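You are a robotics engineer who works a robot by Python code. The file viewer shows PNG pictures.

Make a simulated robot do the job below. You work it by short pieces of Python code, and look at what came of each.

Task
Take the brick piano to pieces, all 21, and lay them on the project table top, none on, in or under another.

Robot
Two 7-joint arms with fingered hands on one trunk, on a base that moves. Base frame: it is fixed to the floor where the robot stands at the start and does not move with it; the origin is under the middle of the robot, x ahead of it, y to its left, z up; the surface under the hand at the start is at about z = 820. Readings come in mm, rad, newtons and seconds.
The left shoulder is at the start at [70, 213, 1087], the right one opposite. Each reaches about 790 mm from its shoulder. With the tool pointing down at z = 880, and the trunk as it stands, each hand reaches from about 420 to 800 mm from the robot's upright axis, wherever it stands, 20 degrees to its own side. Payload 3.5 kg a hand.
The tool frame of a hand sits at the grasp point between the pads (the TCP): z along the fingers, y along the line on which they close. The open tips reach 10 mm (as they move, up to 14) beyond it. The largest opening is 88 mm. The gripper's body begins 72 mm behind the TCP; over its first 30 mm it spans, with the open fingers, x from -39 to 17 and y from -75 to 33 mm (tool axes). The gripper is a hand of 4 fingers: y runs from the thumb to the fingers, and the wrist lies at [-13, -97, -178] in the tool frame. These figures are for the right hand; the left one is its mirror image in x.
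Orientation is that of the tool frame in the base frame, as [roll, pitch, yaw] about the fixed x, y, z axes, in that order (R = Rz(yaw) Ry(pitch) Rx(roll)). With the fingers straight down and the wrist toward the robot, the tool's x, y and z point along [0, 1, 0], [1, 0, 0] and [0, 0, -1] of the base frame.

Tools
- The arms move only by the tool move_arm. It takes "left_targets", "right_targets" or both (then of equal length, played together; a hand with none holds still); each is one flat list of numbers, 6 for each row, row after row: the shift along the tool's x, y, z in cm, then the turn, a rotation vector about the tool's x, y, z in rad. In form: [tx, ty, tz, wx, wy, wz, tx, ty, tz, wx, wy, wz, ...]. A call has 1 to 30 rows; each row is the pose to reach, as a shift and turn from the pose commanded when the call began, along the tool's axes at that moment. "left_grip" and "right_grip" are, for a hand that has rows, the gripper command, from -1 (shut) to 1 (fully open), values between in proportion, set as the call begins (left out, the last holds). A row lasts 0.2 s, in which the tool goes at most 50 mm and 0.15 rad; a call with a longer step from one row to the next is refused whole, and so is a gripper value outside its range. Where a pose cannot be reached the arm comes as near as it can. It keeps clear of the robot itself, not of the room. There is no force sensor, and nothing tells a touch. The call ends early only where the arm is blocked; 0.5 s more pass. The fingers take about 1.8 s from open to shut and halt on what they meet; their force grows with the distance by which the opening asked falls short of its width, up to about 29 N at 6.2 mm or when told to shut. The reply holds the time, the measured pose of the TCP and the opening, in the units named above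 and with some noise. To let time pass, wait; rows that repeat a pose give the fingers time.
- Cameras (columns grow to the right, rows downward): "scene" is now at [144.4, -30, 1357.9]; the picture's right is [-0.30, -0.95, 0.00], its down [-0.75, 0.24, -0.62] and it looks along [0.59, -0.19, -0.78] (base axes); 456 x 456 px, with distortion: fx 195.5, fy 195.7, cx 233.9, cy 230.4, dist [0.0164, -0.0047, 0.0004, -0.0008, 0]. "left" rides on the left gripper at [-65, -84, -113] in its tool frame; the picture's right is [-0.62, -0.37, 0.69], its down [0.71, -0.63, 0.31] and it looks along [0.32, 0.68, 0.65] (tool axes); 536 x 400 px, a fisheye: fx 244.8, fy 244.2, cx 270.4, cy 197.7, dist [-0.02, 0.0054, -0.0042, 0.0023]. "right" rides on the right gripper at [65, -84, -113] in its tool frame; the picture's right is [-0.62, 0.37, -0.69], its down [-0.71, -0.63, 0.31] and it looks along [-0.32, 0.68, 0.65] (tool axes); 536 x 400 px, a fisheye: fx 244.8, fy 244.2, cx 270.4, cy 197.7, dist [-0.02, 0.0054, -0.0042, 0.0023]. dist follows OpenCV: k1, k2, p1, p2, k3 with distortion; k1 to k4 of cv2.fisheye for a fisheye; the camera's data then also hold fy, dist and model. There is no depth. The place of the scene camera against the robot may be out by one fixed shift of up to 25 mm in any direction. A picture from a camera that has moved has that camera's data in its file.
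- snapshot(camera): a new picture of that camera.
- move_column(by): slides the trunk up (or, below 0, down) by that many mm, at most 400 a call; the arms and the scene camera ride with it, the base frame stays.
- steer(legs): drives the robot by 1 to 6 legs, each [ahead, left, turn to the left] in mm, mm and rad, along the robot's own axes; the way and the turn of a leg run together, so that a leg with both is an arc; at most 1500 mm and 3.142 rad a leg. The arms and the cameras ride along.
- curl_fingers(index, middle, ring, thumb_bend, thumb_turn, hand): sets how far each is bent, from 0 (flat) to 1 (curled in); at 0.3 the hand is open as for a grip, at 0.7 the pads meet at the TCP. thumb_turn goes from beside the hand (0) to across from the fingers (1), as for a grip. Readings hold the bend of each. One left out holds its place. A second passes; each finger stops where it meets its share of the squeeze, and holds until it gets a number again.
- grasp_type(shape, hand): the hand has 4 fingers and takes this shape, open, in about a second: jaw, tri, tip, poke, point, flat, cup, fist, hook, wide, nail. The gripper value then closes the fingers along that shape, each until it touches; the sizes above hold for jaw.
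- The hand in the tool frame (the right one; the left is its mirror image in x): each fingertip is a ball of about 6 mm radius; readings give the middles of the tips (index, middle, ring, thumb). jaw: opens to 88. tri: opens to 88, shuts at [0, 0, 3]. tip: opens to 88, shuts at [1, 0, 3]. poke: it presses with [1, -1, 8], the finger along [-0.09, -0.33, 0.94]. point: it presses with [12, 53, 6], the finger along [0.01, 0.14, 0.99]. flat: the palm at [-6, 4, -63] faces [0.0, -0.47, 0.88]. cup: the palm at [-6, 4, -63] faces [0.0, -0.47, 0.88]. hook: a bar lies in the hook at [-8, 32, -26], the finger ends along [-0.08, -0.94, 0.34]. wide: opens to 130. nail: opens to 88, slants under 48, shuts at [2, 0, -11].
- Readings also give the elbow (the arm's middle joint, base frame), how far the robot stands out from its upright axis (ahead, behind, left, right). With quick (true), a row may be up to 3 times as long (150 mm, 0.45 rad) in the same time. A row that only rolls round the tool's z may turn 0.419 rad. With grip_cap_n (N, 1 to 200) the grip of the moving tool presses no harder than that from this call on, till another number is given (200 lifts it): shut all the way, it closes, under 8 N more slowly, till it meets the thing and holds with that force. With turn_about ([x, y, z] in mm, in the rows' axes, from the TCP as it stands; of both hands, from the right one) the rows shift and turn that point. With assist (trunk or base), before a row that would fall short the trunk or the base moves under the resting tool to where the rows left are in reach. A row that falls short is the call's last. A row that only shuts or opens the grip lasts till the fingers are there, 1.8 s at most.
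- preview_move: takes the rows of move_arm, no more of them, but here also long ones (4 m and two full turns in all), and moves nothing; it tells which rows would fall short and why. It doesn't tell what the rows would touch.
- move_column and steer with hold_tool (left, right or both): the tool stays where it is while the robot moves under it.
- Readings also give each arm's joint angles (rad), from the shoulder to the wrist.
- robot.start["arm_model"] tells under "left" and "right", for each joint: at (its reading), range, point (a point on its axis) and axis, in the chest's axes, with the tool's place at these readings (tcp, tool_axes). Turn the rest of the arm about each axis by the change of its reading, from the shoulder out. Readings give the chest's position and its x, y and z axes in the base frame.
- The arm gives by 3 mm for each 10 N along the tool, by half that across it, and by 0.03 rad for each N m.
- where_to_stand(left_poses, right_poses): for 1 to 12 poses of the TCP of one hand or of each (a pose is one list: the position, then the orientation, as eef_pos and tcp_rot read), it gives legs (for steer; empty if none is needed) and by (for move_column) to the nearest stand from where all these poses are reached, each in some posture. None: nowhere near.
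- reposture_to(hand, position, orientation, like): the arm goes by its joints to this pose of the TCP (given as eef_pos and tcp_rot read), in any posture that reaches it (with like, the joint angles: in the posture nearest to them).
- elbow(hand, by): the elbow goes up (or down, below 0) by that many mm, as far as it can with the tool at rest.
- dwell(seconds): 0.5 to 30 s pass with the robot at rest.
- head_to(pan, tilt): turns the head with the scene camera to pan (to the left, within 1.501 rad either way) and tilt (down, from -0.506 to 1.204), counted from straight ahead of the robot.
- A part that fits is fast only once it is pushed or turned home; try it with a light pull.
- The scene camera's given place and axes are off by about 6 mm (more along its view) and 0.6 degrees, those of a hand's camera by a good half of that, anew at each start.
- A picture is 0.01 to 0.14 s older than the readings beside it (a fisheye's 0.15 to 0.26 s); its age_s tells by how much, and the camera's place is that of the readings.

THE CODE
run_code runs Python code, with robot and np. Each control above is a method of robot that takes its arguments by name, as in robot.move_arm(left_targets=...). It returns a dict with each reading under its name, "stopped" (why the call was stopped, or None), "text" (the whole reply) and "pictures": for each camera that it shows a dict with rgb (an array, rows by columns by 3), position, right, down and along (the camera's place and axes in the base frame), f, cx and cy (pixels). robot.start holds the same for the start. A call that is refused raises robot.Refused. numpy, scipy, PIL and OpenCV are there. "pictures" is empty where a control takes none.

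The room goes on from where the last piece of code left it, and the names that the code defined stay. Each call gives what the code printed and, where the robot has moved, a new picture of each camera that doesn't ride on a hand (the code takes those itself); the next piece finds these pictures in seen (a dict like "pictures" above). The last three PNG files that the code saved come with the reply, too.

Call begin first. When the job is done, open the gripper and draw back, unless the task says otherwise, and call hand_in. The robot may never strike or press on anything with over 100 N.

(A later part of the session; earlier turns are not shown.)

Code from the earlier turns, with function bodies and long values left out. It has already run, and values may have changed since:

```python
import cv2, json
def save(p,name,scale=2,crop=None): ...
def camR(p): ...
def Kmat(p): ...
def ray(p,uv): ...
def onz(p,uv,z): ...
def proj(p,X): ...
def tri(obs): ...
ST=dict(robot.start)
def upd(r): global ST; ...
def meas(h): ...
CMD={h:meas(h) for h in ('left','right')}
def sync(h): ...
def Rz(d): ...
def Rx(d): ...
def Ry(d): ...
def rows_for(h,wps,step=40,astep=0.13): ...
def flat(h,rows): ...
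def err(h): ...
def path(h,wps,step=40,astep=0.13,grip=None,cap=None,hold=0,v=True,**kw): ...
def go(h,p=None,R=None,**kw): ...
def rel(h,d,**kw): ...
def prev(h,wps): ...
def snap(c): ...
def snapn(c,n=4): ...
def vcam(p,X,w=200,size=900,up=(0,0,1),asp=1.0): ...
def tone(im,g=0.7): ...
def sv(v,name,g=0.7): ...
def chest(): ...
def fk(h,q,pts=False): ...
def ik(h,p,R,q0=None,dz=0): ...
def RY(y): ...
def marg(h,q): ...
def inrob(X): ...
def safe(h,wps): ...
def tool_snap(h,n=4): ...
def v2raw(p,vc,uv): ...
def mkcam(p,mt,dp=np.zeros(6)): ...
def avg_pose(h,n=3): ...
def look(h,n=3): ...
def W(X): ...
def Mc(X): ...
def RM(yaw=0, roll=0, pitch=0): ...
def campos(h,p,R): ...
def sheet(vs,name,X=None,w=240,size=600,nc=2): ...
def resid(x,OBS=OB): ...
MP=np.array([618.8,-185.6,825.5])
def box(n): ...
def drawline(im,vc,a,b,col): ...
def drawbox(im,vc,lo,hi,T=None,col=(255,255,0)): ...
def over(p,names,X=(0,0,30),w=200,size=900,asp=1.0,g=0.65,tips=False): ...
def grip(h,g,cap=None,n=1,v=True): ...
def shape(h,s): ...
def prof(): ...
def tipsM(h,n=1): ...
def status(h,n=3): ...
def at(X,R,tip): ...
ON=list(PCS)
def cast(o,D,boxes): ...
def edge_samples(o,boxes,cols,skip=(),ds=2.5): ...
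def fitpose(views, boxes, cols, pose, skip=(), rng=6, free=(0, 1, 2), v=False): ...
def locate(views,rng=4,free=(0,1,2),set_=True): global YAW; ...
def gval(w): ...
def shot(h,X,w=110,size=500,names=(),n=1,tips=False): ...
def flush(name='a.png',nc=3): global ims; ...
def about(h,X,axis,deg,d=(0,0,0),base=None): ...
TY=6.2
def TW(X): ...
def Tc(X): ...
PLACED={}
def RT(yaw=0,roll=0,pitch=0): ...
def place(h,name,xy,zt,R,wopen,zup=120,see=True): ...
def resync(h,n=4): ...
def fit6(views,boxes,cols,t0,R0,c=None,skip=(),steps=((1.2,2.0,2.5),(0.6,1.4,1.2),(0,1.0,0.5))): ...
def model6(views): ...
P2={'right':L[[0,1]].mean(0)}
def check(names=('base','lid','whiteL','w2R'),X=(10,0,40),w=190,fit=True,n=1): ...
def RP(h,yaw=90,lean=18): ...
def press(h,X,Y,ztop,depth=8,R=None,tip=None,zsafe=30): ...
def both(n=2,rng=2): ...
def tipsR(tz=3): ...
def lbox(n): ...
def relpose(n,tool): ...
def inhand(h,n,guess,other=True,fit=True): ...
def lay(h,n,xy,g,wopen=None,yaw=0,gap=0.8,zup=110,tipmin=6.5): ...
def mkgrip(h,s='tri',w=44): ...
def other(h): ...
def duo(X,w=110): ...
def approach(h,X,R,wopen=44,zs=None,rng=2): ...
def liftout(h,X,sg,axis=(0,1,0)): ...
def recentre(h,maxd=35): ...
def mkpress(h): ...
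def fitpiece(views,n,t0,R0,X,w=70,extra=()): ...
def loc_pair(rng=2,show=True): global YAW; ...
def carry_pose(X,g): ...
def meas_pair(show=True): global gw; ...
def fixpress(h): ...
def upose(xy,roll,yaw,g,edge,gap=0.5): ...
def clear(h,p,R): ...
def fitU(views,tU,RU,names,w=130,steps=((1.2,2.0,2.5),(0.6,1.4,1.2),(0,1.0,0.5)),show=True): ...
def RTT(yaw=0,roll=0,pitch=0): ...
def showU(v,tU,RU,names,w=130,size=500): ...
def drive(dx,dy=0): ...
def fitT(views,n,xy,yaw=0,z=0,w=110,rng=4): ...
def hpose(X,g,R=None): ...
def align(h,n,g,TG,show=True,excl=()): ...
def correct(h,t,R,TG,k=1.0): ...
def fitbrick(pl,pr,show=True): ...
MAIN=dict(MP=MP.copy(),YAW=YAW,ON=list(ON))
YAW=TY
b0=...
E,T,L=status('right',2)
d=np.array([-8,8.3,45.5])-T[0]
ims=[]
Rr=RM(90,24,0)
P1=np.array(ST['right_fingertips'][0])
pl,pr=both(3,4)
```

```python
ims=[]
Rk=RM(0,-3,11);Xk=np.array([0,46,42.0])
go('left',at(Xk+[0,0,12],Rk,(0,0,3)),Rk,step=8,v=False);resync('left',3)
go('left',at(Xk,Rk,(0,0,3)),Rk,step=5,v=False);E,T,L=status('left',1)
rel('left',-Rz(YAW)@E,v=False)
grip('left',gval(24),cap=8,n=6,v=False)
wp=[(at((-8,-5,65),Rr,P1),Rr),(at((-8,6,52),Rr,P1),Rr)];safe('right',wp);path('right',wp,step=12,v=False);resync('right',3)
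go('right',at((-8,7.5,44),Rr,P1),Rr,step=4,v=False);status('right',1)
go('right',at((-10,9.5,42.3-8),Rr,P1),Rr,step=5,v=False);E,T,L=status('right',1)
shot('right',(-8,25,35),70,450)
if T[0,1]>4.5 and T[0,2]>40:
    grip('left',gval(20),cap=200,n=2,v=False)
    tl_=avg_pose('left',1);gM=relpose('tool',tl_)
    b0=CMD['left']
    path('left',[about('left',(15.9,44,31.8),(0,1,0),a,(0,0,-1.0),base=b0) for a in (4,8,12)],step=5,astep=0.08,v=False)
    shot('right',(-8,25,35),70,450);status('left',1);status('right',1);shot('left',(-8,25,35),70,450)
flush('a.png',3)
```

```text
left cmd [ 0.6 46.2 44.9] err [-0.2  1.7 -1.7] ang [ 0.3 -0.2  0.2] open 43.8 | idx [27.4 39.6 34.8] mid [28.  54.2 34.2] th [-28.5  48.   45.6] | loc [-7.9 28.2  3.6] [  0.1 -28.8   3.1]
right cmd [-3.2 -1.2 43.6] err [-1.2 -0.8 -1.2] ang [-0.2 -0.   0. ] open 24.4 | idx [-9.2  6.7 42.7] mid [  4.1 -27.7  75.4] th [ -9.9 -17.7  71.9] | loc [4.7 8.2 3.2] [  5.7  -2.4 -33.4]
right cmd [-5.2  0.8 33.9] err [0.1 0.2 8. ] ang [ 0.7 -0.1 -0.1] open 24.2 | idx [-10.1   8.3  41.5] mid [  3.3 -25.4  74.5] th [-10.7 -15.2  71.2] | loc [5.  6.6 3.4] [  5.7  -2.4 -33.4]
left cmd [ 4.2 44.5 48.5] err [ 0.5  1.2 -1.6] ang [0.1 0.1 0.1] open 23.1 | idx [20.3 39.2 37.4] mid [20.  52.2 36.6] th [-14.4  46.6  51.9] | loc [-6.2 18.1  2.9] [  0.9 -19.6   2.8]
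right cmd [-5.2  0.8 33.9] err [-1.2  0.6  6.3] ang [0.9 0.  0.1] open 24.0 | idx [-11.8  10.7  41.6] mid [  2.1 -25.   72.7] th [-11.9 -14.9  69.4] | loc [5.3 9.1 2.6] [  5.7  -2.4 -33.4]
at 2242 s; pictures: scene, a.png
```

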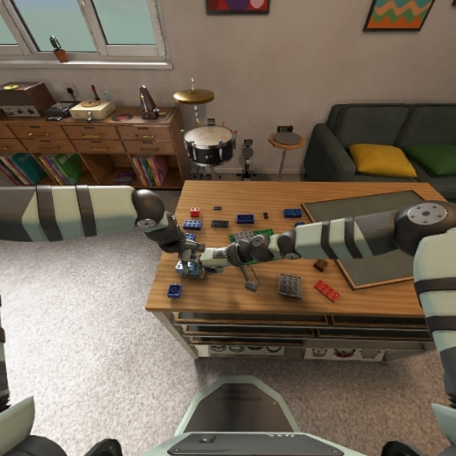

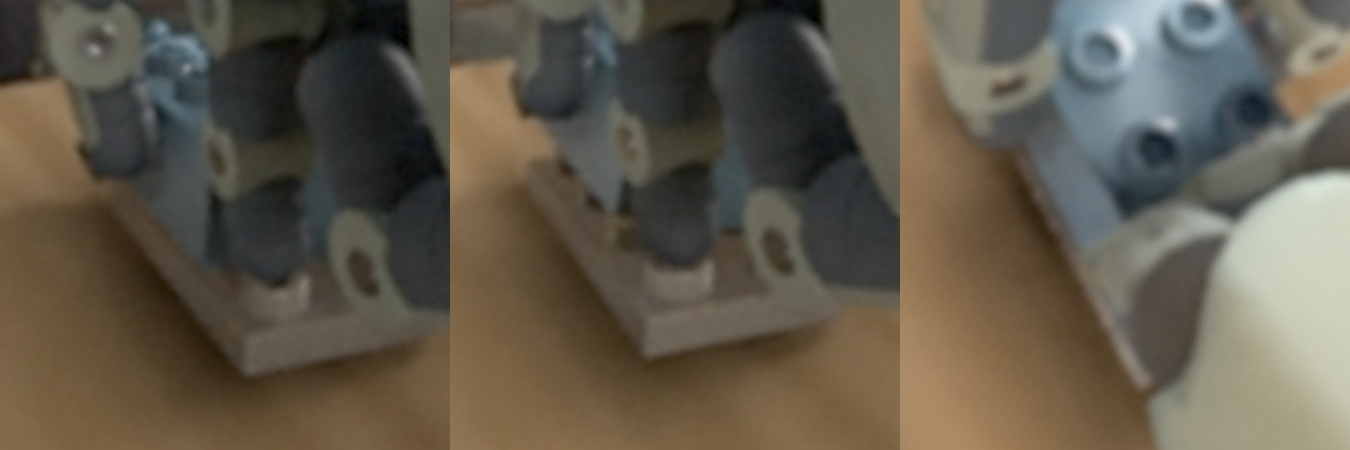

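```python
ims=[]
path('left',[about('left',(15.9,44,31.8),(0,1,0),a,(0,0,dz),base=b0) for a,dz in ((15,0),(17,2),(17,5))],step=3,astep=0.08,v=False)
shot('right',(-8,25,35),80,450);status('left',1)
rel('left',Rz(YAW)@np.array([0,4,6]),step=3,v=False);status('left',1);status('right',1)
shot('right',(-8,25,35),80,450)
flush('a.png',2)
```

```text
left cmd [ 5.8 44.5 55.4] err [ 0.1 -1.2  0.3] ang [ 0.1 -0.1  0.4] open 23.4 | idx [21.  37.1 44.7] mid [20.6 50.4 44.9] th [-13.7  43.7  63.9] | loc [-5.9 18.5  3. ] [  0.5 -21.2   1.9]
left cmd [ 5.8 48.5 61.4] err [-0.2 -0.  -1.4] ang [ 0.1 -0.1  0.3] open 23.0 | idx [20.5 40.5 48.8] mid [20.7 56.3 47.9] th [-13.1  49.5  67.8] | loc [-7.7 18.4  3.4] [  1.1 -20.2   1.8]
right cmd [-5.2  0.8 33.9] err [-1.9  0.3  3.8] ang [ 0.3 -0.1  0.1] open 24.5 | idx [-10.8  12.6  39.6] mid [  1.4 -24.9  70.5] th [-12.6 -14.9  67.1] | loc [ 3.6 11.3  2.9] [  5.7  -2.4 -33.4]
at 2248 s; pictures: scene, a.png
```

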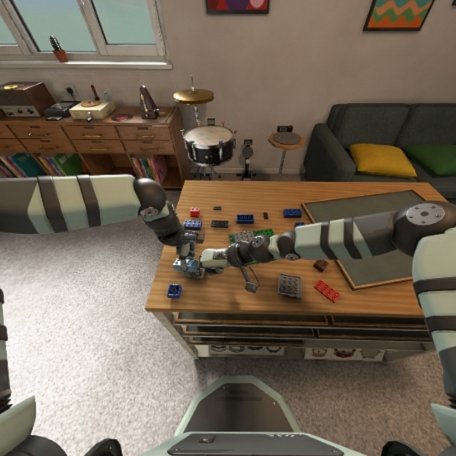

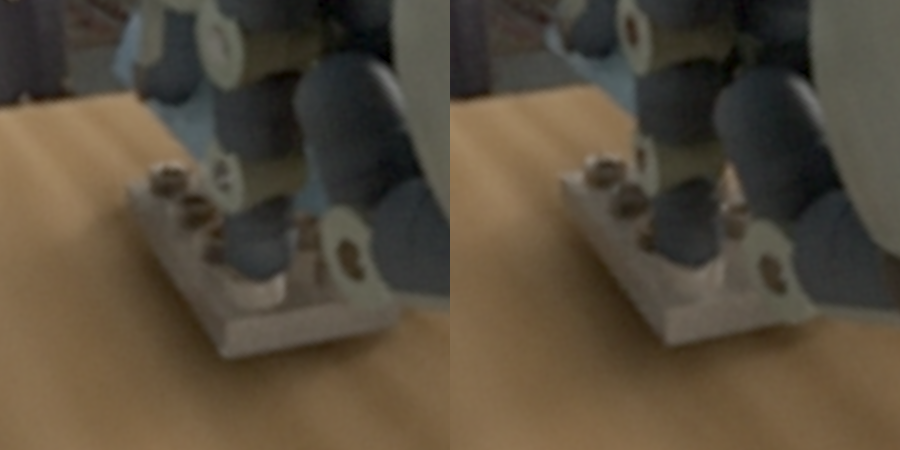

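```python
ims=[]
rel('right',(0,0,12),step=4,v=False);rel('right',Rz(YAW)@np.array([10,-50,50]),step=15,v=False)
rel('left',(0,0,20),step=8,v=False)
PLACED['whiteL']=tuple(Tc(W((0,31.8,0)))[:2])
gM=inhand('left','w1M',gM,fit=True)
flush('a.png',2)
```

```text
in hand: shift [-0.8 -2.3 -5.3] rot [-0.7 -8.1 -2.5] score 0.31
at 2254 s; pictures: scene, a.png
```

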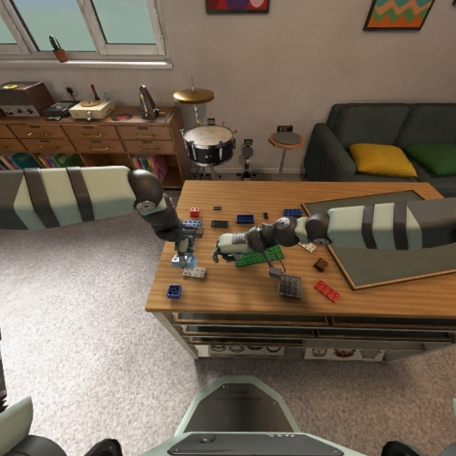

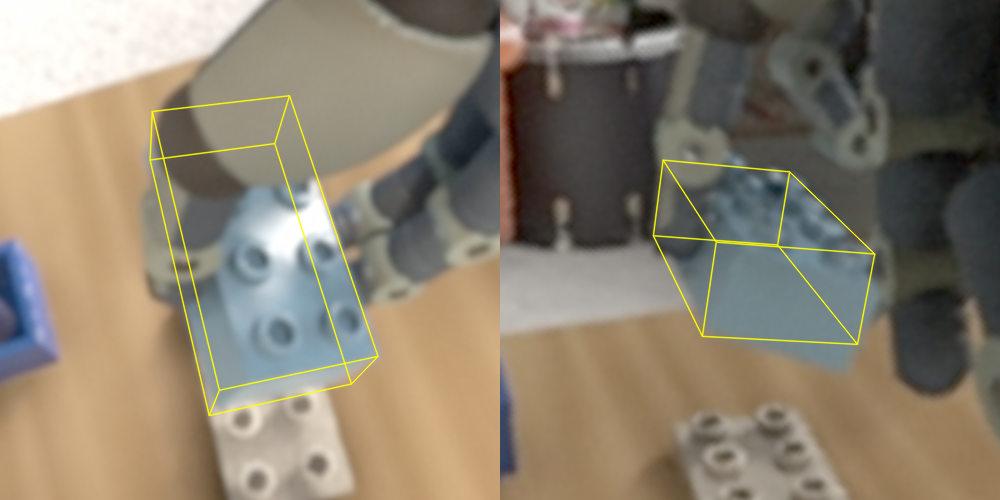

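```python
ims=[]
gM=relpose('tool',tl_)
lay('left','w1M',(-55,220),gM,wopen=44,yaw=0,zup=70,tipmin=7.5,gap=1.5)
MP[:]=MAIN['MP'];YAW=MAIN['YAW'];ON[:]=MAIN['ON'];print(ON)
wp=[(W((0,-40,85)),RM(60,15))];safe('right',wp);path('right',wp,step=30,v=False)
wp=[(W((10,60,85)),RM(-10,-10))];safe('left',wp);path('left',wp,step=30,v=False)
pl,pr=both(2,3)
for p in (pl,pr): ims.append(over(p,ON,(5,20,15),180,500))
flush('a.png',2)
```

```text
tip height 8.0
['base', 'legFL', 'legBL', 'pedal', 'greyL']
model moved [-1.6  0.4  0. ] yaw 0.21 score 0.37 pose [610.63, -201.03, 18.99, 826.5]
at 2270 s; pictures: scene, a.png
```

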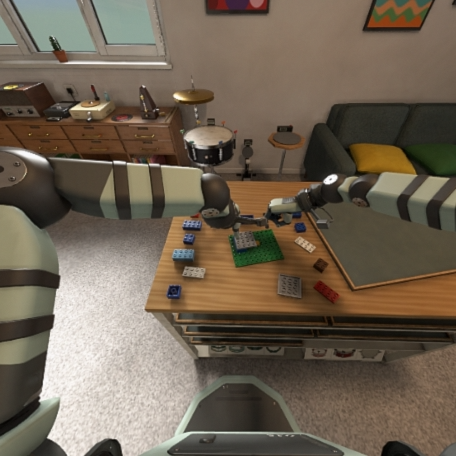

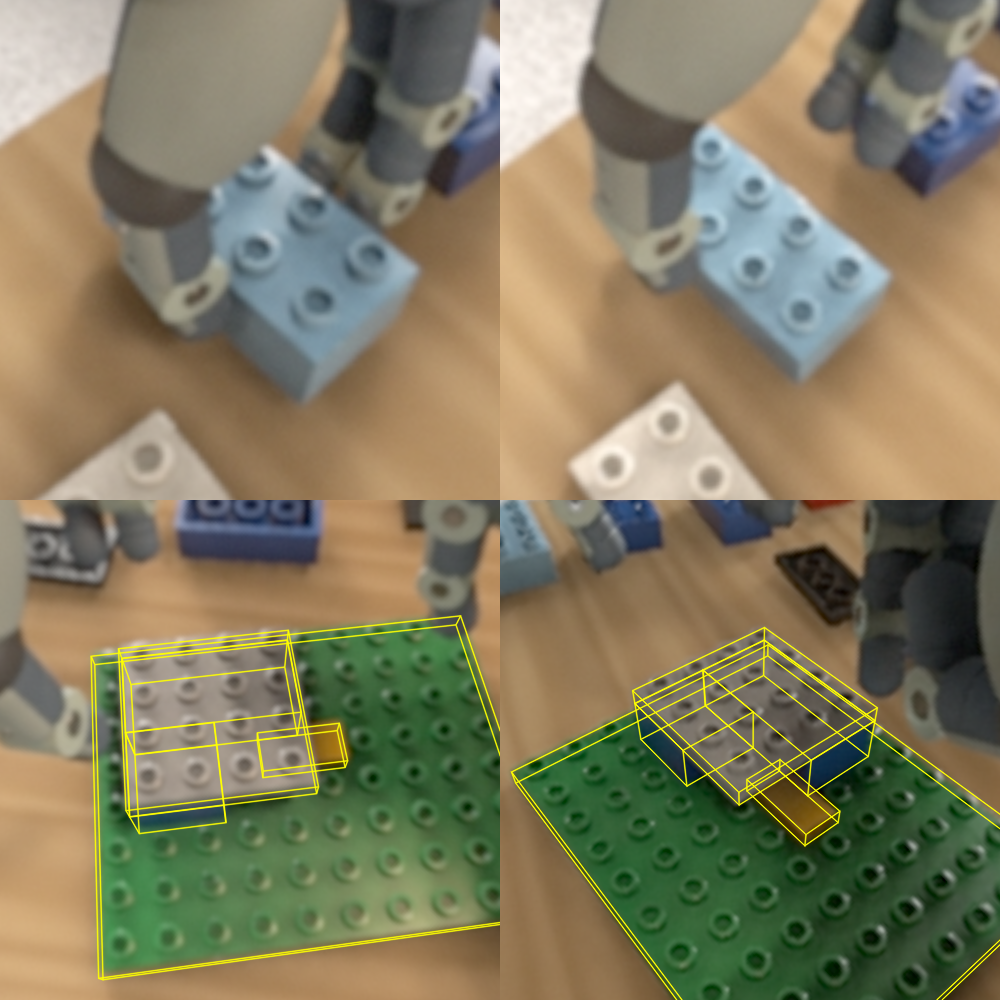

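```python
ims=[]
upd(robot.curl_fingers(hand='right',index=0.6));upd(robot.curl_fingers(hand='right',index=0.68));upd(robot.dwell(seconds=1.5));P1=np.array(ST['right_fingertips'][0]);print(P1)
Rr=RM(90,23)
wp=[(at((0,-55,60),Rr,P1),Rr),(at((0,-49,20),Rr,P1),Rr)];safe('right',wp);path('right',wp,step=15,v=False);resync('right',3)
Rk=RM(-90,4);Xk=np.array([-1.5,31.8,19.7])
wp=[(at(Xk+[0,10,60],Rk,(0,0,3)),Rk),(at(Xk+[0,0,26],Rk,(0,0,3)),Rk)];safe('left',wp+[(at(Xk,Rk,(0,0,3)),Rk)]);path('left',wp,step=15,v=False,grip=gval(78),cap=200);resync('left',3)
pl,pr=both(2,2)
for p in (pl,pr): ims.append(over(p,ON,(0,20,15),150,500))
go('left',at(Xk,Rk,(0,0,3)),Rk,step=5,v=False);grip('left',gval(68),n=2,v=False);status('left',2)
duo((0,20,18),110)
flush('a.png',2)
```

```text
[5.2 8.6 3.4]
model moved [0.6 0.9 0. ] yaw -0.16 score 0.34 pose [610.88, -200.0, 18.83, 826.5]
left cmd [-1.5 31.6 22.7] err [-0.8 -0.4  1.1] ang [-0.3  0.1 -0.2] open 69.7 | idx [-10.1  -8.3  18.6] mid [ 4.7 -8.9 17.8] th [-1.7 72.3 23.9] | loc [-7.7 39.8  2.7] [  0.6 -41.    2.6]
at 2290 s; pictures: scene, a.png
```

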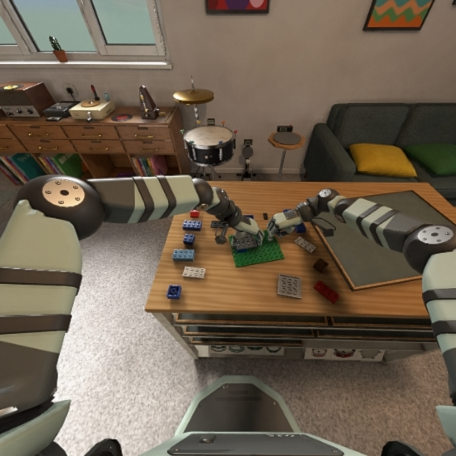

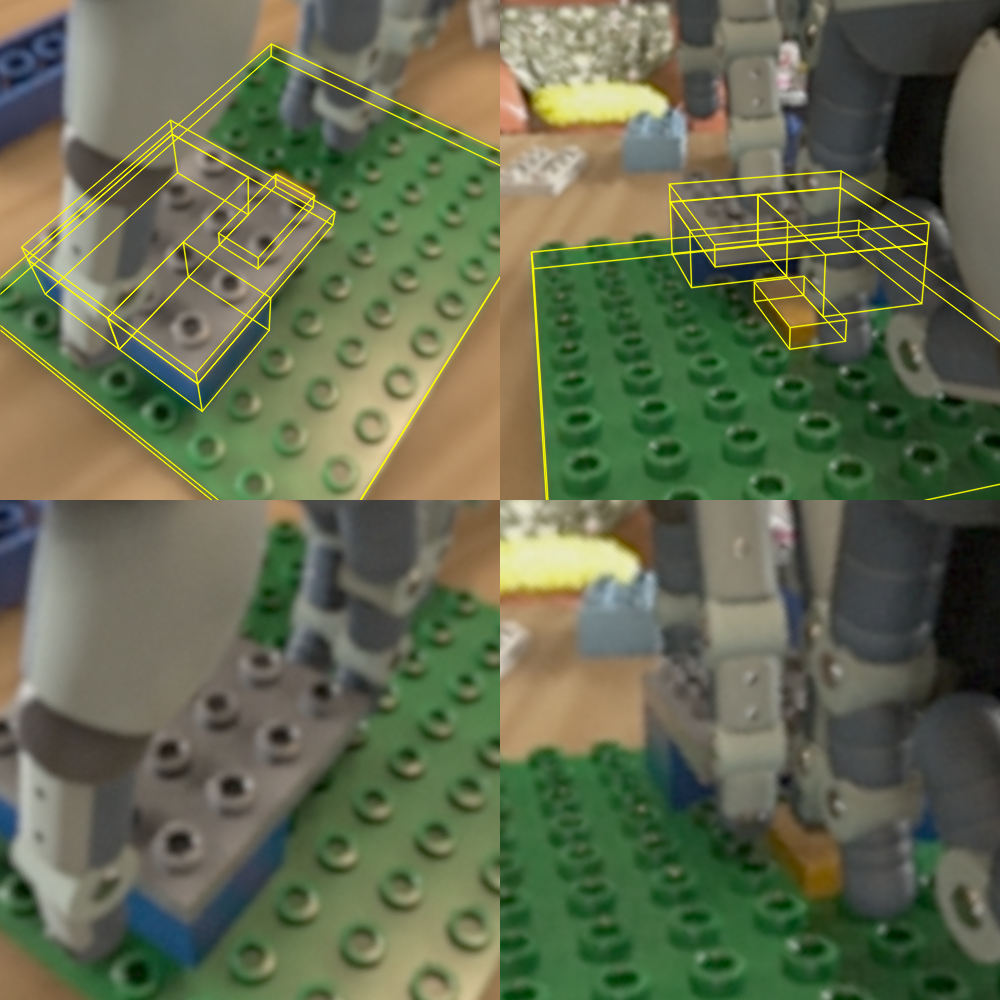

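```python
ims=[]
rel('left',Rz(YAW)@np.array([1.5,0,-1.8]),step=2,v=False)
go('right',at((0,-49,11),Rr,P1),Rr,step=5,v=False)
go('right',at((-1,-47.5,6.3-7.5),Rr,P1),Rr,step=4,v=False);status('right',1)
grip('left',gval(52),cap=200,n=4,v=False);status('left',1)
b0=CMD['left'];tl_=avg_pose('left',1);gG=relpose('greyL',tl_)
shot('left',(0,35,18),110,450)
for a,dy in ((0,-2),(3,-2.5),(6,-2.5)):
    go('left',*about('left',(0,63.6,19.08),(1,0,0),-a,(0,dy,-0.3),base=b0),step=2,astep=0.03,v=False);status('left',1)
    if a: shot('left',(0,35,18),110,450)
status('right',1)
flush('a.png',3)
```

```text
right cmd [  4.2 -56.7  -1.4] err [ 1.7 -1.7  6.4] ang [ 0.4 -0.3  0.3] open 23.8 | idx [  0.7 -49.2   5.3] mid [ 14.2 -84.   38.3] th [  0.2 -74.   34.7] | loc [5.2 8.6 3.4] [  5.7  -2.4 -33.4]
left cmd [ 0.  31.6 20.9] err [ 0.2 -0.4 -0.8] ang [ 0.1  0.1 -0.2] open 54.5 | idx [-7.  -1.4 14.3] mid [ 8.4 -0.3 14.5] th [ 0.7 67.7 20.5] | loc [-7.2 32.9  3.5] [  0.5 -36.4   2.2]
left cmd [ 0.  29.6 20.6] err [ 0.5 -0.9 -1.3] ang [ 0.1  0.  -0.1] open 54.9 | idx [-7.  -3.4 13.7] mid [ 8.4 -1.9 13.4] th [ 0.8 66.2 19.2] | loc [-7.5 32.4  3.3] [  0.3 -37.4   2.8]
left cmd [ 0.  29.2 22.3] err [ 0.8  0.5 -1.1] ang [0.6 0.1 0. ] open 54.4 | idx [-7.  -2.  16.7] mid [ 7.4 -1.2 16.4] th [ 0.1 66.4 19.2] | loc [-7.9 31.8  3.6] [ -0.5 -36.6   3. ]
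left cmd [ 0.  29.5 23.9] err [ 0.8  0.1 -1.5] ang [ 0.5  0.  -0.4] open 55.5 | idx [-6.9 -2.5 19.9] mid [ 7.3 -1.9 19.1] th [ 1.2 66.2 17.9] | loc [-7.5 32.   3.4] [  0.2 -36.8   3.5]
right cmd [  4.2 -56.7  -1.4] err [ 2.5 -0.1  6. ] ang [ 0.5 -0.1  0.4] open 23.6 | idx [  2.6 -46.8   5. ] mid [ 15.2 -82.4  37.8] th [  1.2 -72.4  34.3] | loc [4.  9.4 3.7] [  5.7  -2.4 -33.4]
at 2303 s; pictures: scene, a.png
```

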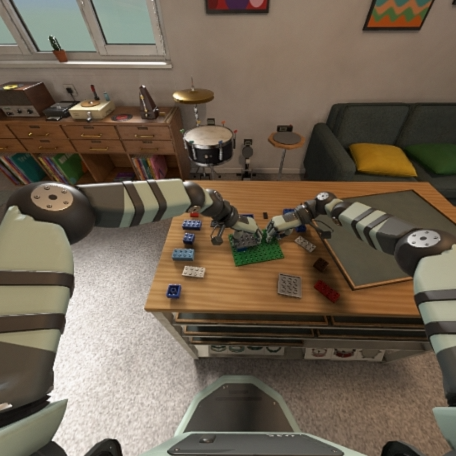

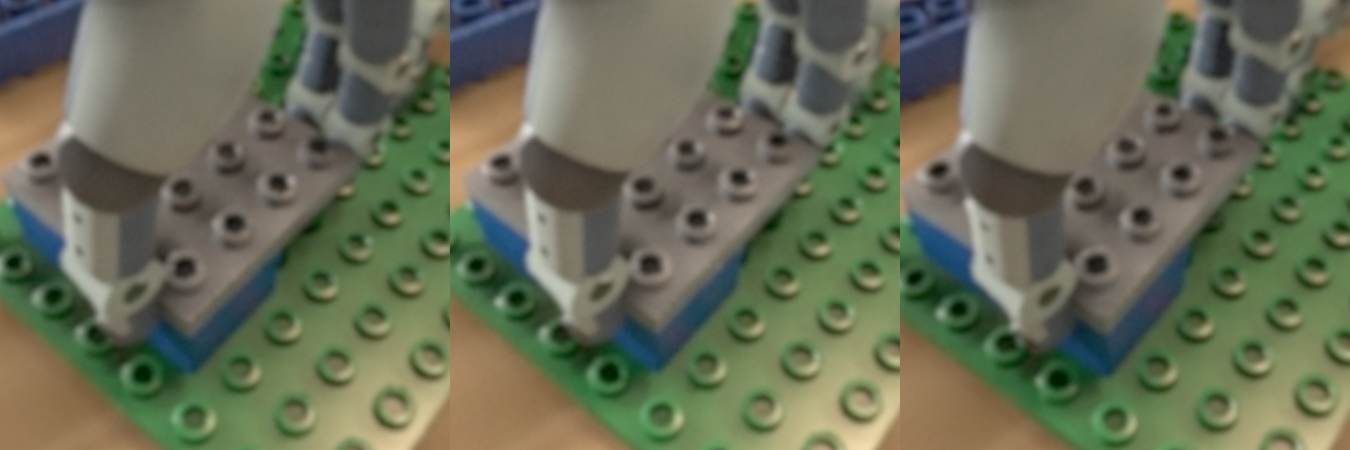

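```python
ims=[]
pl=look('left',2);pr=look('right',3)
for p in (pl,pr): ims.append(over(p,[],(-5,25,15),90,700,g=0.5))
for p in (pl,pr): ims.append(over(p,ON,(-5,25,15),90,700,g=0.5))
flush('a.png',2)
```

```text
at 2306 s; pictures: scene, a.png
```

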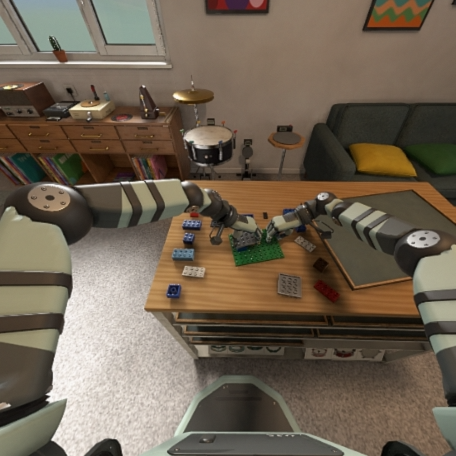

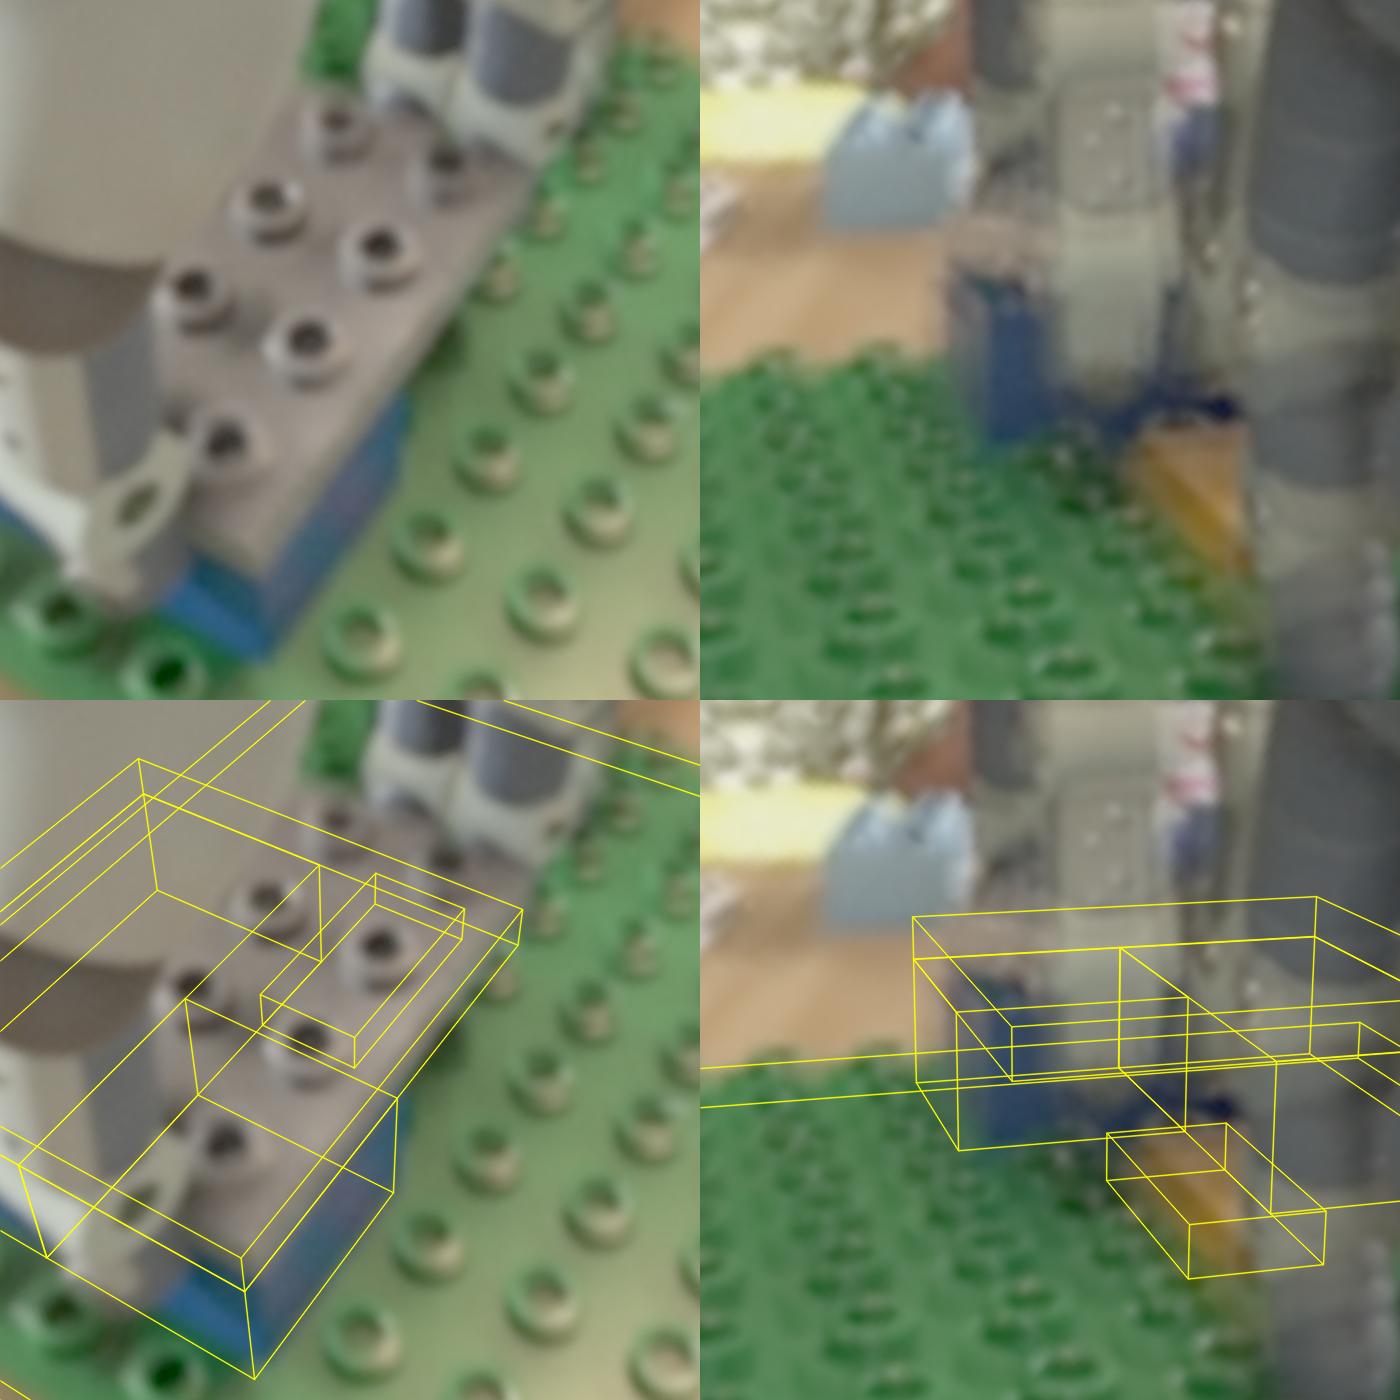

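```python
ims=[]
status('right',1)
for a,dy in ((9,-2),(12,-1.5)):
    go('left',*about('left',(0,63.6,19.08),(1,0,0),-a,(0,dy,0),base=b0),step=2,astep=0.03,v=False);status('left',1)
pl=look('left',1);pr=look('right',2)
for p in (pl,pr): ims.append(over(p,[],(0,25,18),100,700,g=0.5))
flush('a.png',2)
```

```text
right cmd [  4.2 -56.7  -1.4] err [4.5 1.2 8.2] ang [ 0.2 -0.5  0.3] open 23.2 | idx [  1.8 -50.3   6.1] mid [ 16.9 -81.   40.2] th [  3.  -70.9  36.5] | loc [6.9 4.6 2.7] [  5.7  -2.4 -33.4]
left cmd [ 0.  30.3 25.9] err [0.4 0.5 2.1] ang [-0.4 -0.1 -0.2] open 53.1 | idx [-7.1 -0.2 27.9] mid [ 7.4  0.7 27.9] th [-0.1 65.5 21.3] | loc [-7.4 30.8  3. ] [ -0.5 -35.2   3.4]
left cmd [ 0.  31.2 27.5] err [ 0.5 -1.6  0.4] ang [-0.4  0.1 -0.1] open 51.0 | idx [-6.9 -1.4 29.5] mid [ 7.2 -0.4 28.7] th [ 0.6 63.9 20.9] | loc [-7.4 30.8  3. ] [  0.2 -35.    1.9]
at 2312 s; pictures: scene, a.png
```

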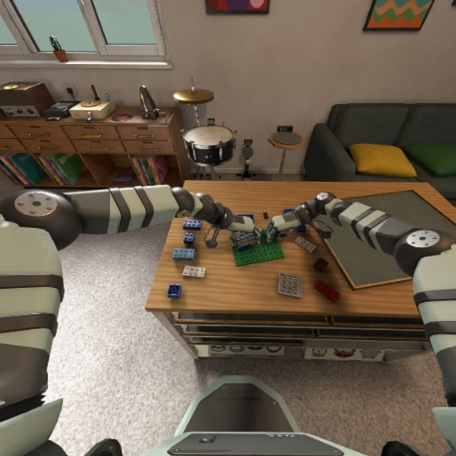

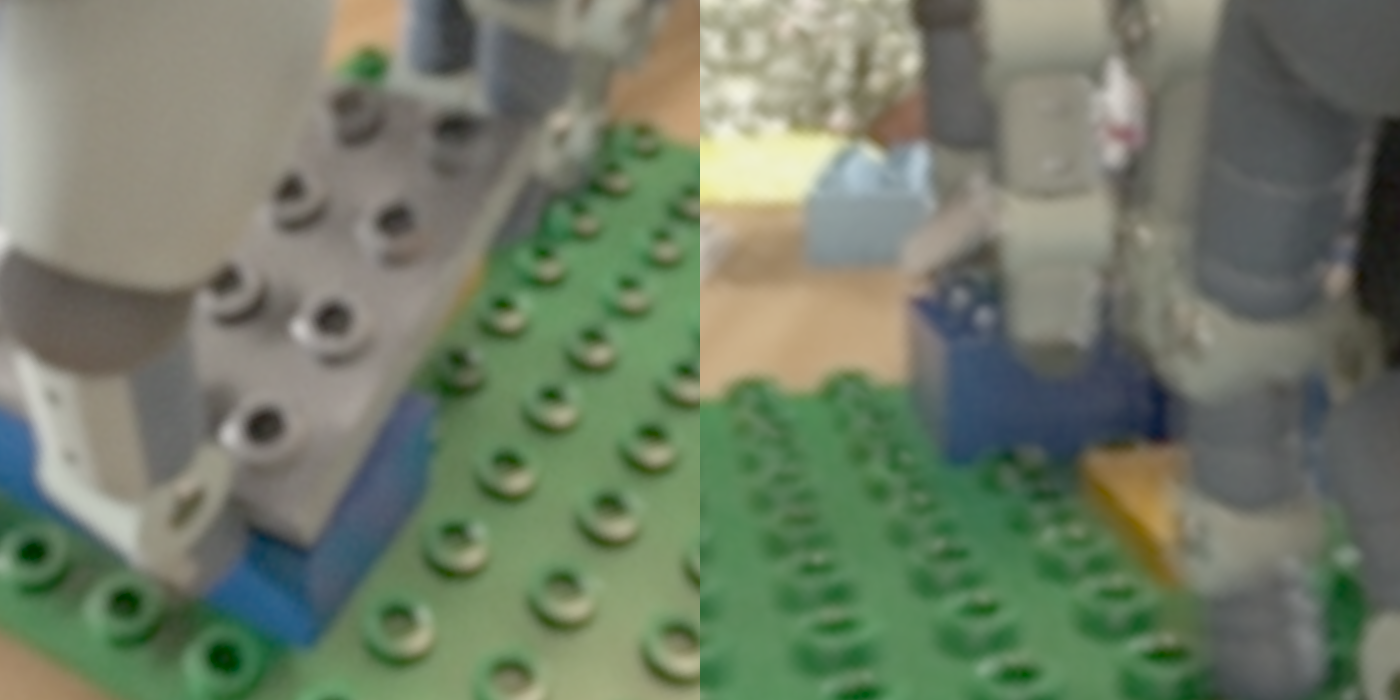

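```python
ims=[]
grip('left',gval(46),cap=6,n=2)
rel('left',Rz(YAW)@np.array([0,1,7]),step=2,v=False);status('left',1)
rel('right',(0,0,16),step=4,v=False)
go('right',at((45,-50,40),RM(80,26),P1),RM(80,26),step=12,v=False)
pl=look('left',2);pr=look('right',2)
for p in (pl,pr): ims.append(over(p,[],(10,30,25),110,700,g=0.5))
flush('a.png',2);status('left',1)
```

```text
left grip 0.045454545454545414 open 50.3 tips [[-8.2, 30.0, 3.1], [8.4, 26.9, 2.3], [21.0, -2.8, -54.8], [-0.2, -35.3, 1.9]] bend [0.48, 0.51, 1.0, 0.45, 0.99] None
left cmd [ 0.  32.2 34.5] err [ 2.3 -0.3 -0.6] ang [-0.4  0.1 -0.1] open 50.1 | idx [-5.6  0.7 35.3] mid [10.7  4.9 35.5] th [ 2.3 65.2 26.1] | loc [-7.9 31.   3.2] [  0.  -34.1   2.9]
left cmd [ 0.  32.2 34.5] err [ 2.3  0.  -0.6] ang [-0.5  0.1 -0.1] open 50.1 | idx [-5.5  1.  35.3] mid [10.8  5.2 35.6] th [ 2.3 65.5 26. ] | loc [-7.9 31.   3.2] [  0.  -34.1   2.9]
at 2321 s; pictures: scene, a.png
```

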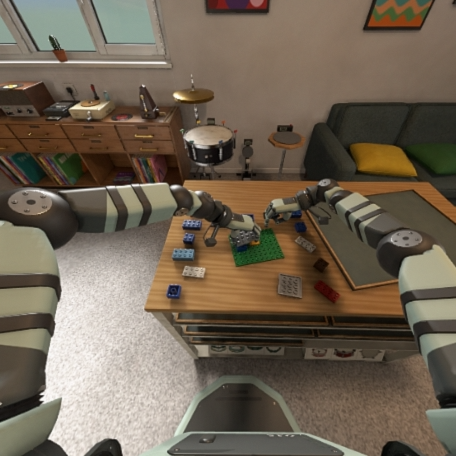

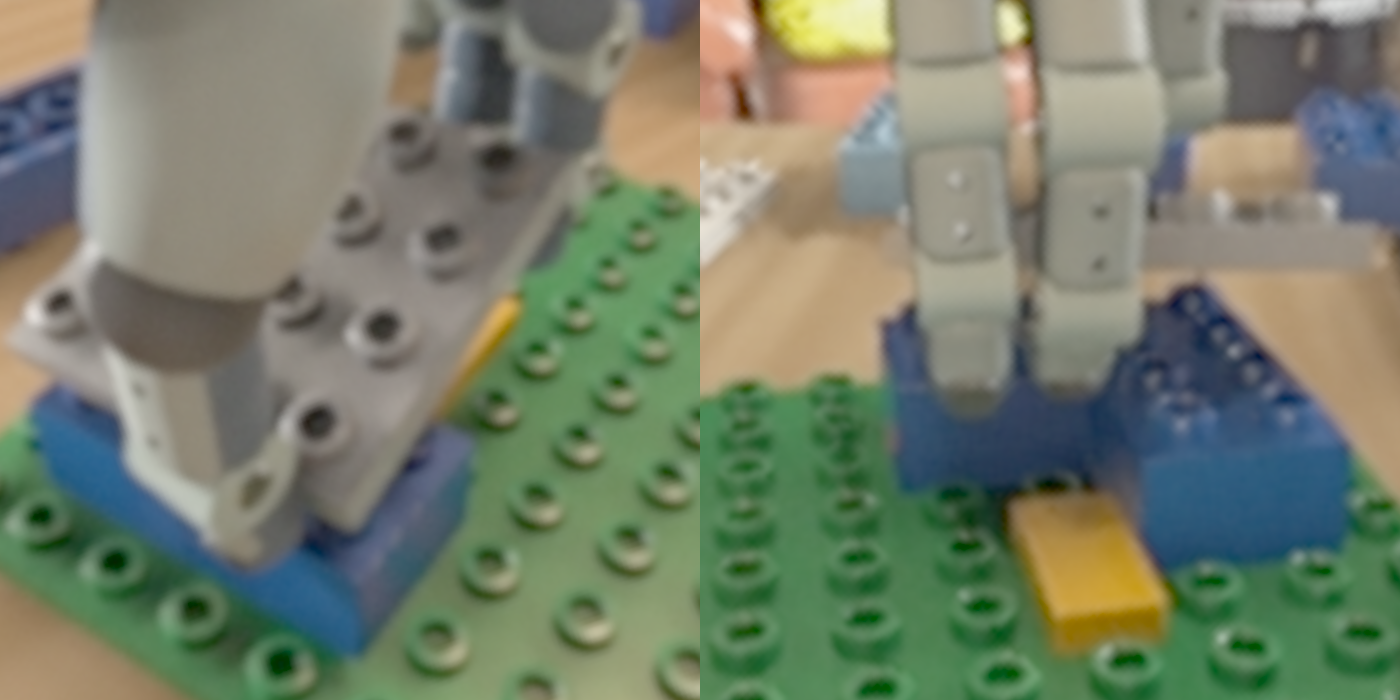

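```python
ims=[]
ON.remove('greyL')
rel('left',(0,0,25),step=6,v=False)
go('right',at((30,-70,70),RM(80,26),P1),RM(80,26),step=15,v=False)
print(Tc(MP),YAW-TY)
for yaw in (-90,-70,-50):
  for c in ((-158,28),(-150,35)):
    R=RTT(yaw,0);p=TW((*c,10.5))-R@[17,0,0]
    print(yaw,c,Tc(p),prev('left',[(p+[0,0,60],R),(p,R)])[:120].replace('\n',' '))
```

```text
[-12.2  -8.7   6.4] 12.631379749622766
-90 (-158, 28) [-175.    28.    10.5] every row is in reach left fingertips at the last pose, as now bent (base frame): [[440.0, -213.0, 828.0], [455.0, -207.
-90 (-150, 35) [-167.    35.    10.5] every row is in reach left fingertips at the last pose, as now bent (base frame): [[448.0, -205.0, 828.0], [462.0, -199.
-70 (-158, 28) [-174.    22.2   10.5] every row is in reach left fingertips at the last pose, as now bent (base frame): [[453.0, -218.0, 828.0], [465.0, -208.
-70 (-150, 35) [-166.    29.2   10.5] every row is in reach left fingertips at the last pose, as now bent (base frame): [[460.0, -210.0, 828.0], [472.0, -200.
-50 (-158, 28) [-171.    17.1   10.5] every row is in reach left fingertips at the last pose, as now bent (base frame): [[467.0, -219.0, 828.0], [474.0, -205.
-50 (-150, 35) [-163.    24.1   10.5] every row is in reach left fingertips at the last pose, as now bent (base frame): [[474.0, -211.0, 828.0], [482.0, -198.
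at 2324 s; pictures: scene
```

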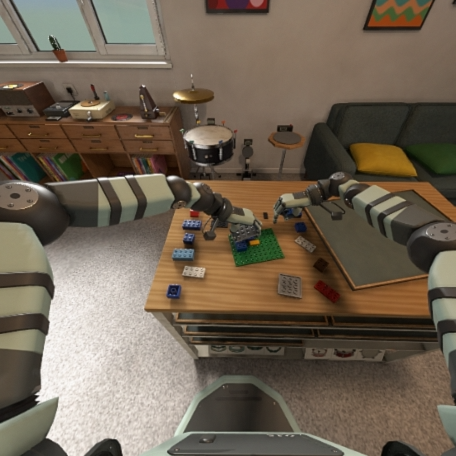

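```python
ims=[]
R=RTT(-82,0);c=(-162,12);p=TW((*c,11.2))-R@[17,0,0]
p0=CMD['left'][0];pa=p.copy();pa[2]=p0[2]
wp=[(pa,R),(p+[0,0,14],R)];safe('left',wp+[(p,R)]);path('left',wp,step=18,astep=0.07,v=False);resync('left',3);print(ST['left_opening'])
go('left',p,R,step=4,v=False);print(err('left')[0])
shot('left',Mc(TW((*c,10))),130)
for w in (53,57,61,66,78): grip('left',gval(w),n=2,v=False)
rel('left',(0,0,35),step=8,v=False)
shot('left',Mc(TW((*c,10))),150);PLACED['greyL']=c
flush('a.png',2)
```

```text
49.3
[1.3 2.  1.2]
at 2337 s; pictures: scene, a.png
```

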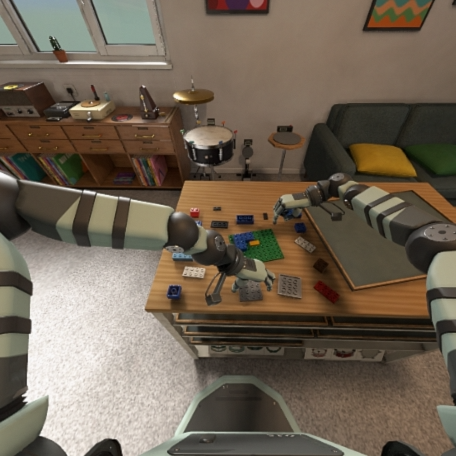

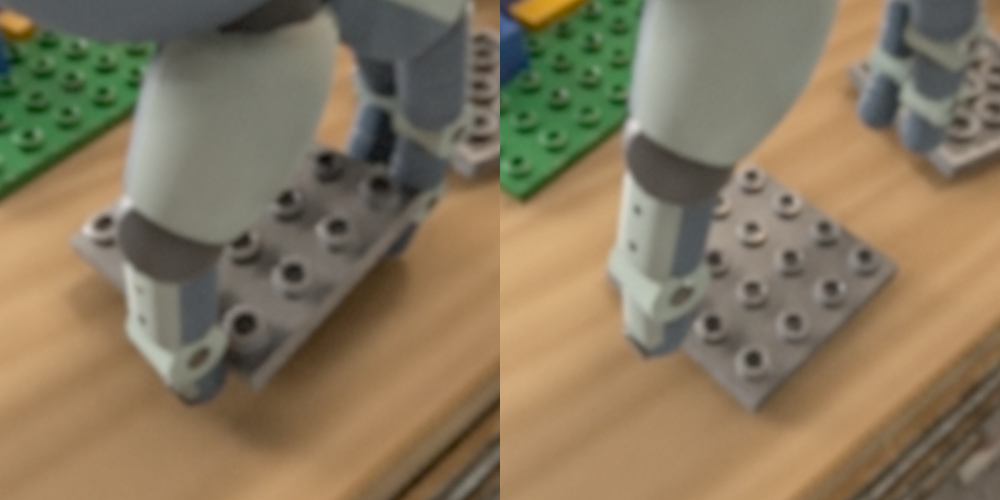

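```python
ims=[]
def fixpoke(h):
    upd(robot.curl_fingers(hand=h,index=0.6));upd(robot.curl_fingers(hand=h,index=0.68));upd(robot.dwell(seconds=1.5));T=np.array(ST[h+'_fingertips'][0]);print('poke tip',T);assert abs(T[1]-8)<3;return T
P1=fixpoke('right');Rr=RM(90,23)
Rk=RM(-90,-5);Xk=np.array([-1.0,47.7,13.2])
rel('left',(0,0,30),v=False)
wp=[(at(Xk+[0,5,60],Rk,(0,0,3)),Rk),(at(Xk+[0,0,28],Rk,(0,0,3)),Rk)];safe('left',wp+[(at(Xk,Rk,(0,0,3)),Rk)]);path('left',wp,step=20,v=False,grip=gval(45),cap=200);resync('left',3)
wp=[(at((20,-40,45),Rr,P1),Rr)];safe('right',wp);path('right',wp,step=15,v=False);resync('right',3)
pl,pr=both(2,4);locate([pl,pr],1.5)
for p in (pl,pr): ims.append(over(p,ON,(0,20,10),150,600))
flush('a.png',2)
```

```text
poke tip [5.4 8.8 4.4]
model moved [ 1.6 -1.3  0. ] yaw 0.80 score 0.35 pose [612.8, -200.77, 19.63, 826.5]
model moved [ 0. -0.  0.] yaw 0.01 score 0.35 pose [612.81, -200.77, 19.64, 826.5]
at 2350 s; pictures: scene, a.png
```

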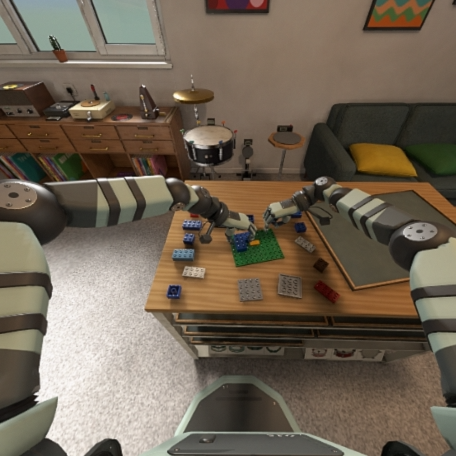

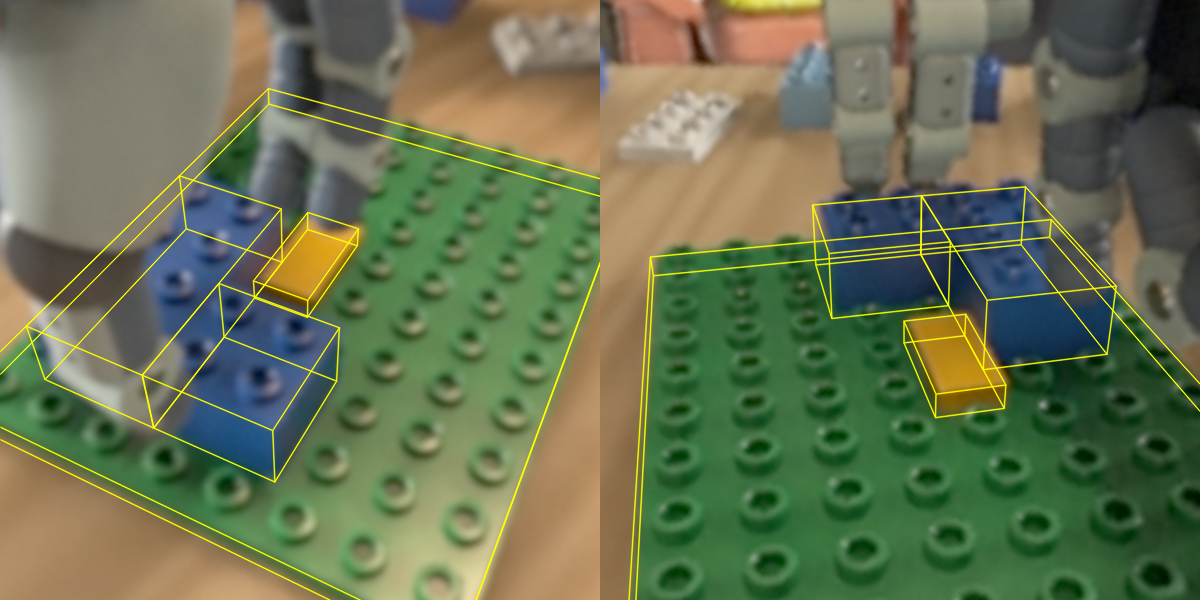

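```python
ims=[]
go('left',at(Xk,Rk,(0,0,3)),Rk,step=5,v=False);E,T,L=status('left',1)
rel('left',-Rz(YAW)@E*0.8,v=False)
go('right',at((0,-33,24),Rr,P1),Rr,step=10,v=False);resync('right',2)
go('right',at((0,-33,11),Rr,P1),Rr,step=5,v=False)
grip('left',gval(21),cap=200,n=5,v=False);status('left',1)
go('right',at((-1,-31.5,6.3-6.5),Rr,P1),Rr,step=4,v=False)
b0=CMD['left'];tl_=avg_pose('left',1);gF=relpose('legFL',tl_)
path('left',[about('left',(0,63.6,0),(1,0,0),-a,(0,0,0),base=b0) for a in (4,8,13)],step=2,astep=0.05,v=False);status('left',1)
shot('left',(0,45,12),100,450)
ok=liftout('left',(0,63.6,0),0,axis=(1,0,0));status('right',1)
rel('right',(0,0,16),step=4,v=False)
duo((0,45,20),110);flush('a.png',3)
```

```text
left cmd [-1.  48.  16.2] err [0.6 1.5 0.3] ang [-0.1  0.  -0.1] open 44.3 | idx [-7.3 21.3 16.5] mid [ 6.9 20.3 16.1] th [ 0.5 77.3 12.4] | loc [-6.5 28.2  2.5] [  0.5 -28.1   1.6]
left cmd [-1.5 46.7 15.9] err [-0.1  1.8 -0.6] ang [-0.1 -0.1 -0. ] open 27.0 | idx [-9.1 28.6 13.9] mid [ 5.6 28.8 13.4] th [-0.9 67.1 12.2] | loc [-7.2 19.8  3.2] [  0.4 -18.8   1.4]
left cmd [-1.5 50.8 19.3] err [ 1.6  1.8 -1. ] ang [0.2 0.1 0.1] open 25.3 | idx [-6.2 33.1 20.6] mid [ 6.2 33.6 20.9] th [ 0.8 70.  11.2] | loc [-6.1 19.3  3.8] [  0.4 -18.8   1.4]
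3 err [-0.4  1.7 -2.6] open 24.4
7 err [ 0.3 -0.4  0.2] open 25.8
14 err [0.7 1.2 0.5] open 25.1
right cmd [  4.3 -41.4   0.4] err [1.1 0.7 3.4] ang [ 0.  -0.5 -0.4] open 25.3 | idx [  0.6 -28.1   4.2] mid [ 12.7 -66.2  37.3] th [ -0.9 -55.8  33.6] | loc [ 5.  11.6  4.5] [  5.7  -2.4 -33.4]
Traceback (most recent call last):
  File "code215", line 13, in <module>
    duo((0,45,20),110);flush('a.png',3)
                       ~~~~~^^^^^^^^^^^
  File "code23", line 11, in flush
    Image.fromarray(np.vstack([np.hstack(ims[i:i+nc]) for i in range(0,len(ims),nc)])).save(name);ims=[]
                               ~~~~~~~~~^^^^^^^^^^^^^
ValueError: all the input array dimensions except for the concatenation axis must match exactly, but along dimension 0, the array at index 0 has size 450 and the array at index 1 has size 500
at 2368 s; pictures: scene
```

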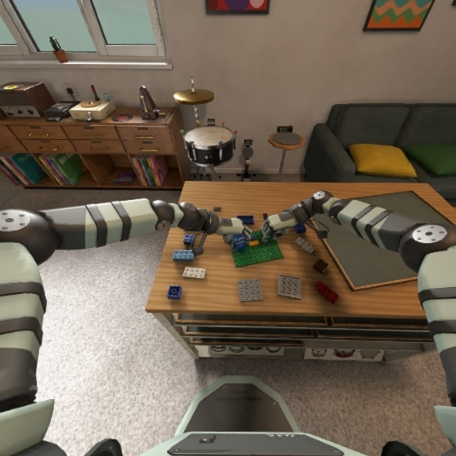

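```python
ims=[cv2.resize(i,(500,500)) for i in ims];flush('a.png',3)
```

```text
at 2368 s; pictures: a.png
```

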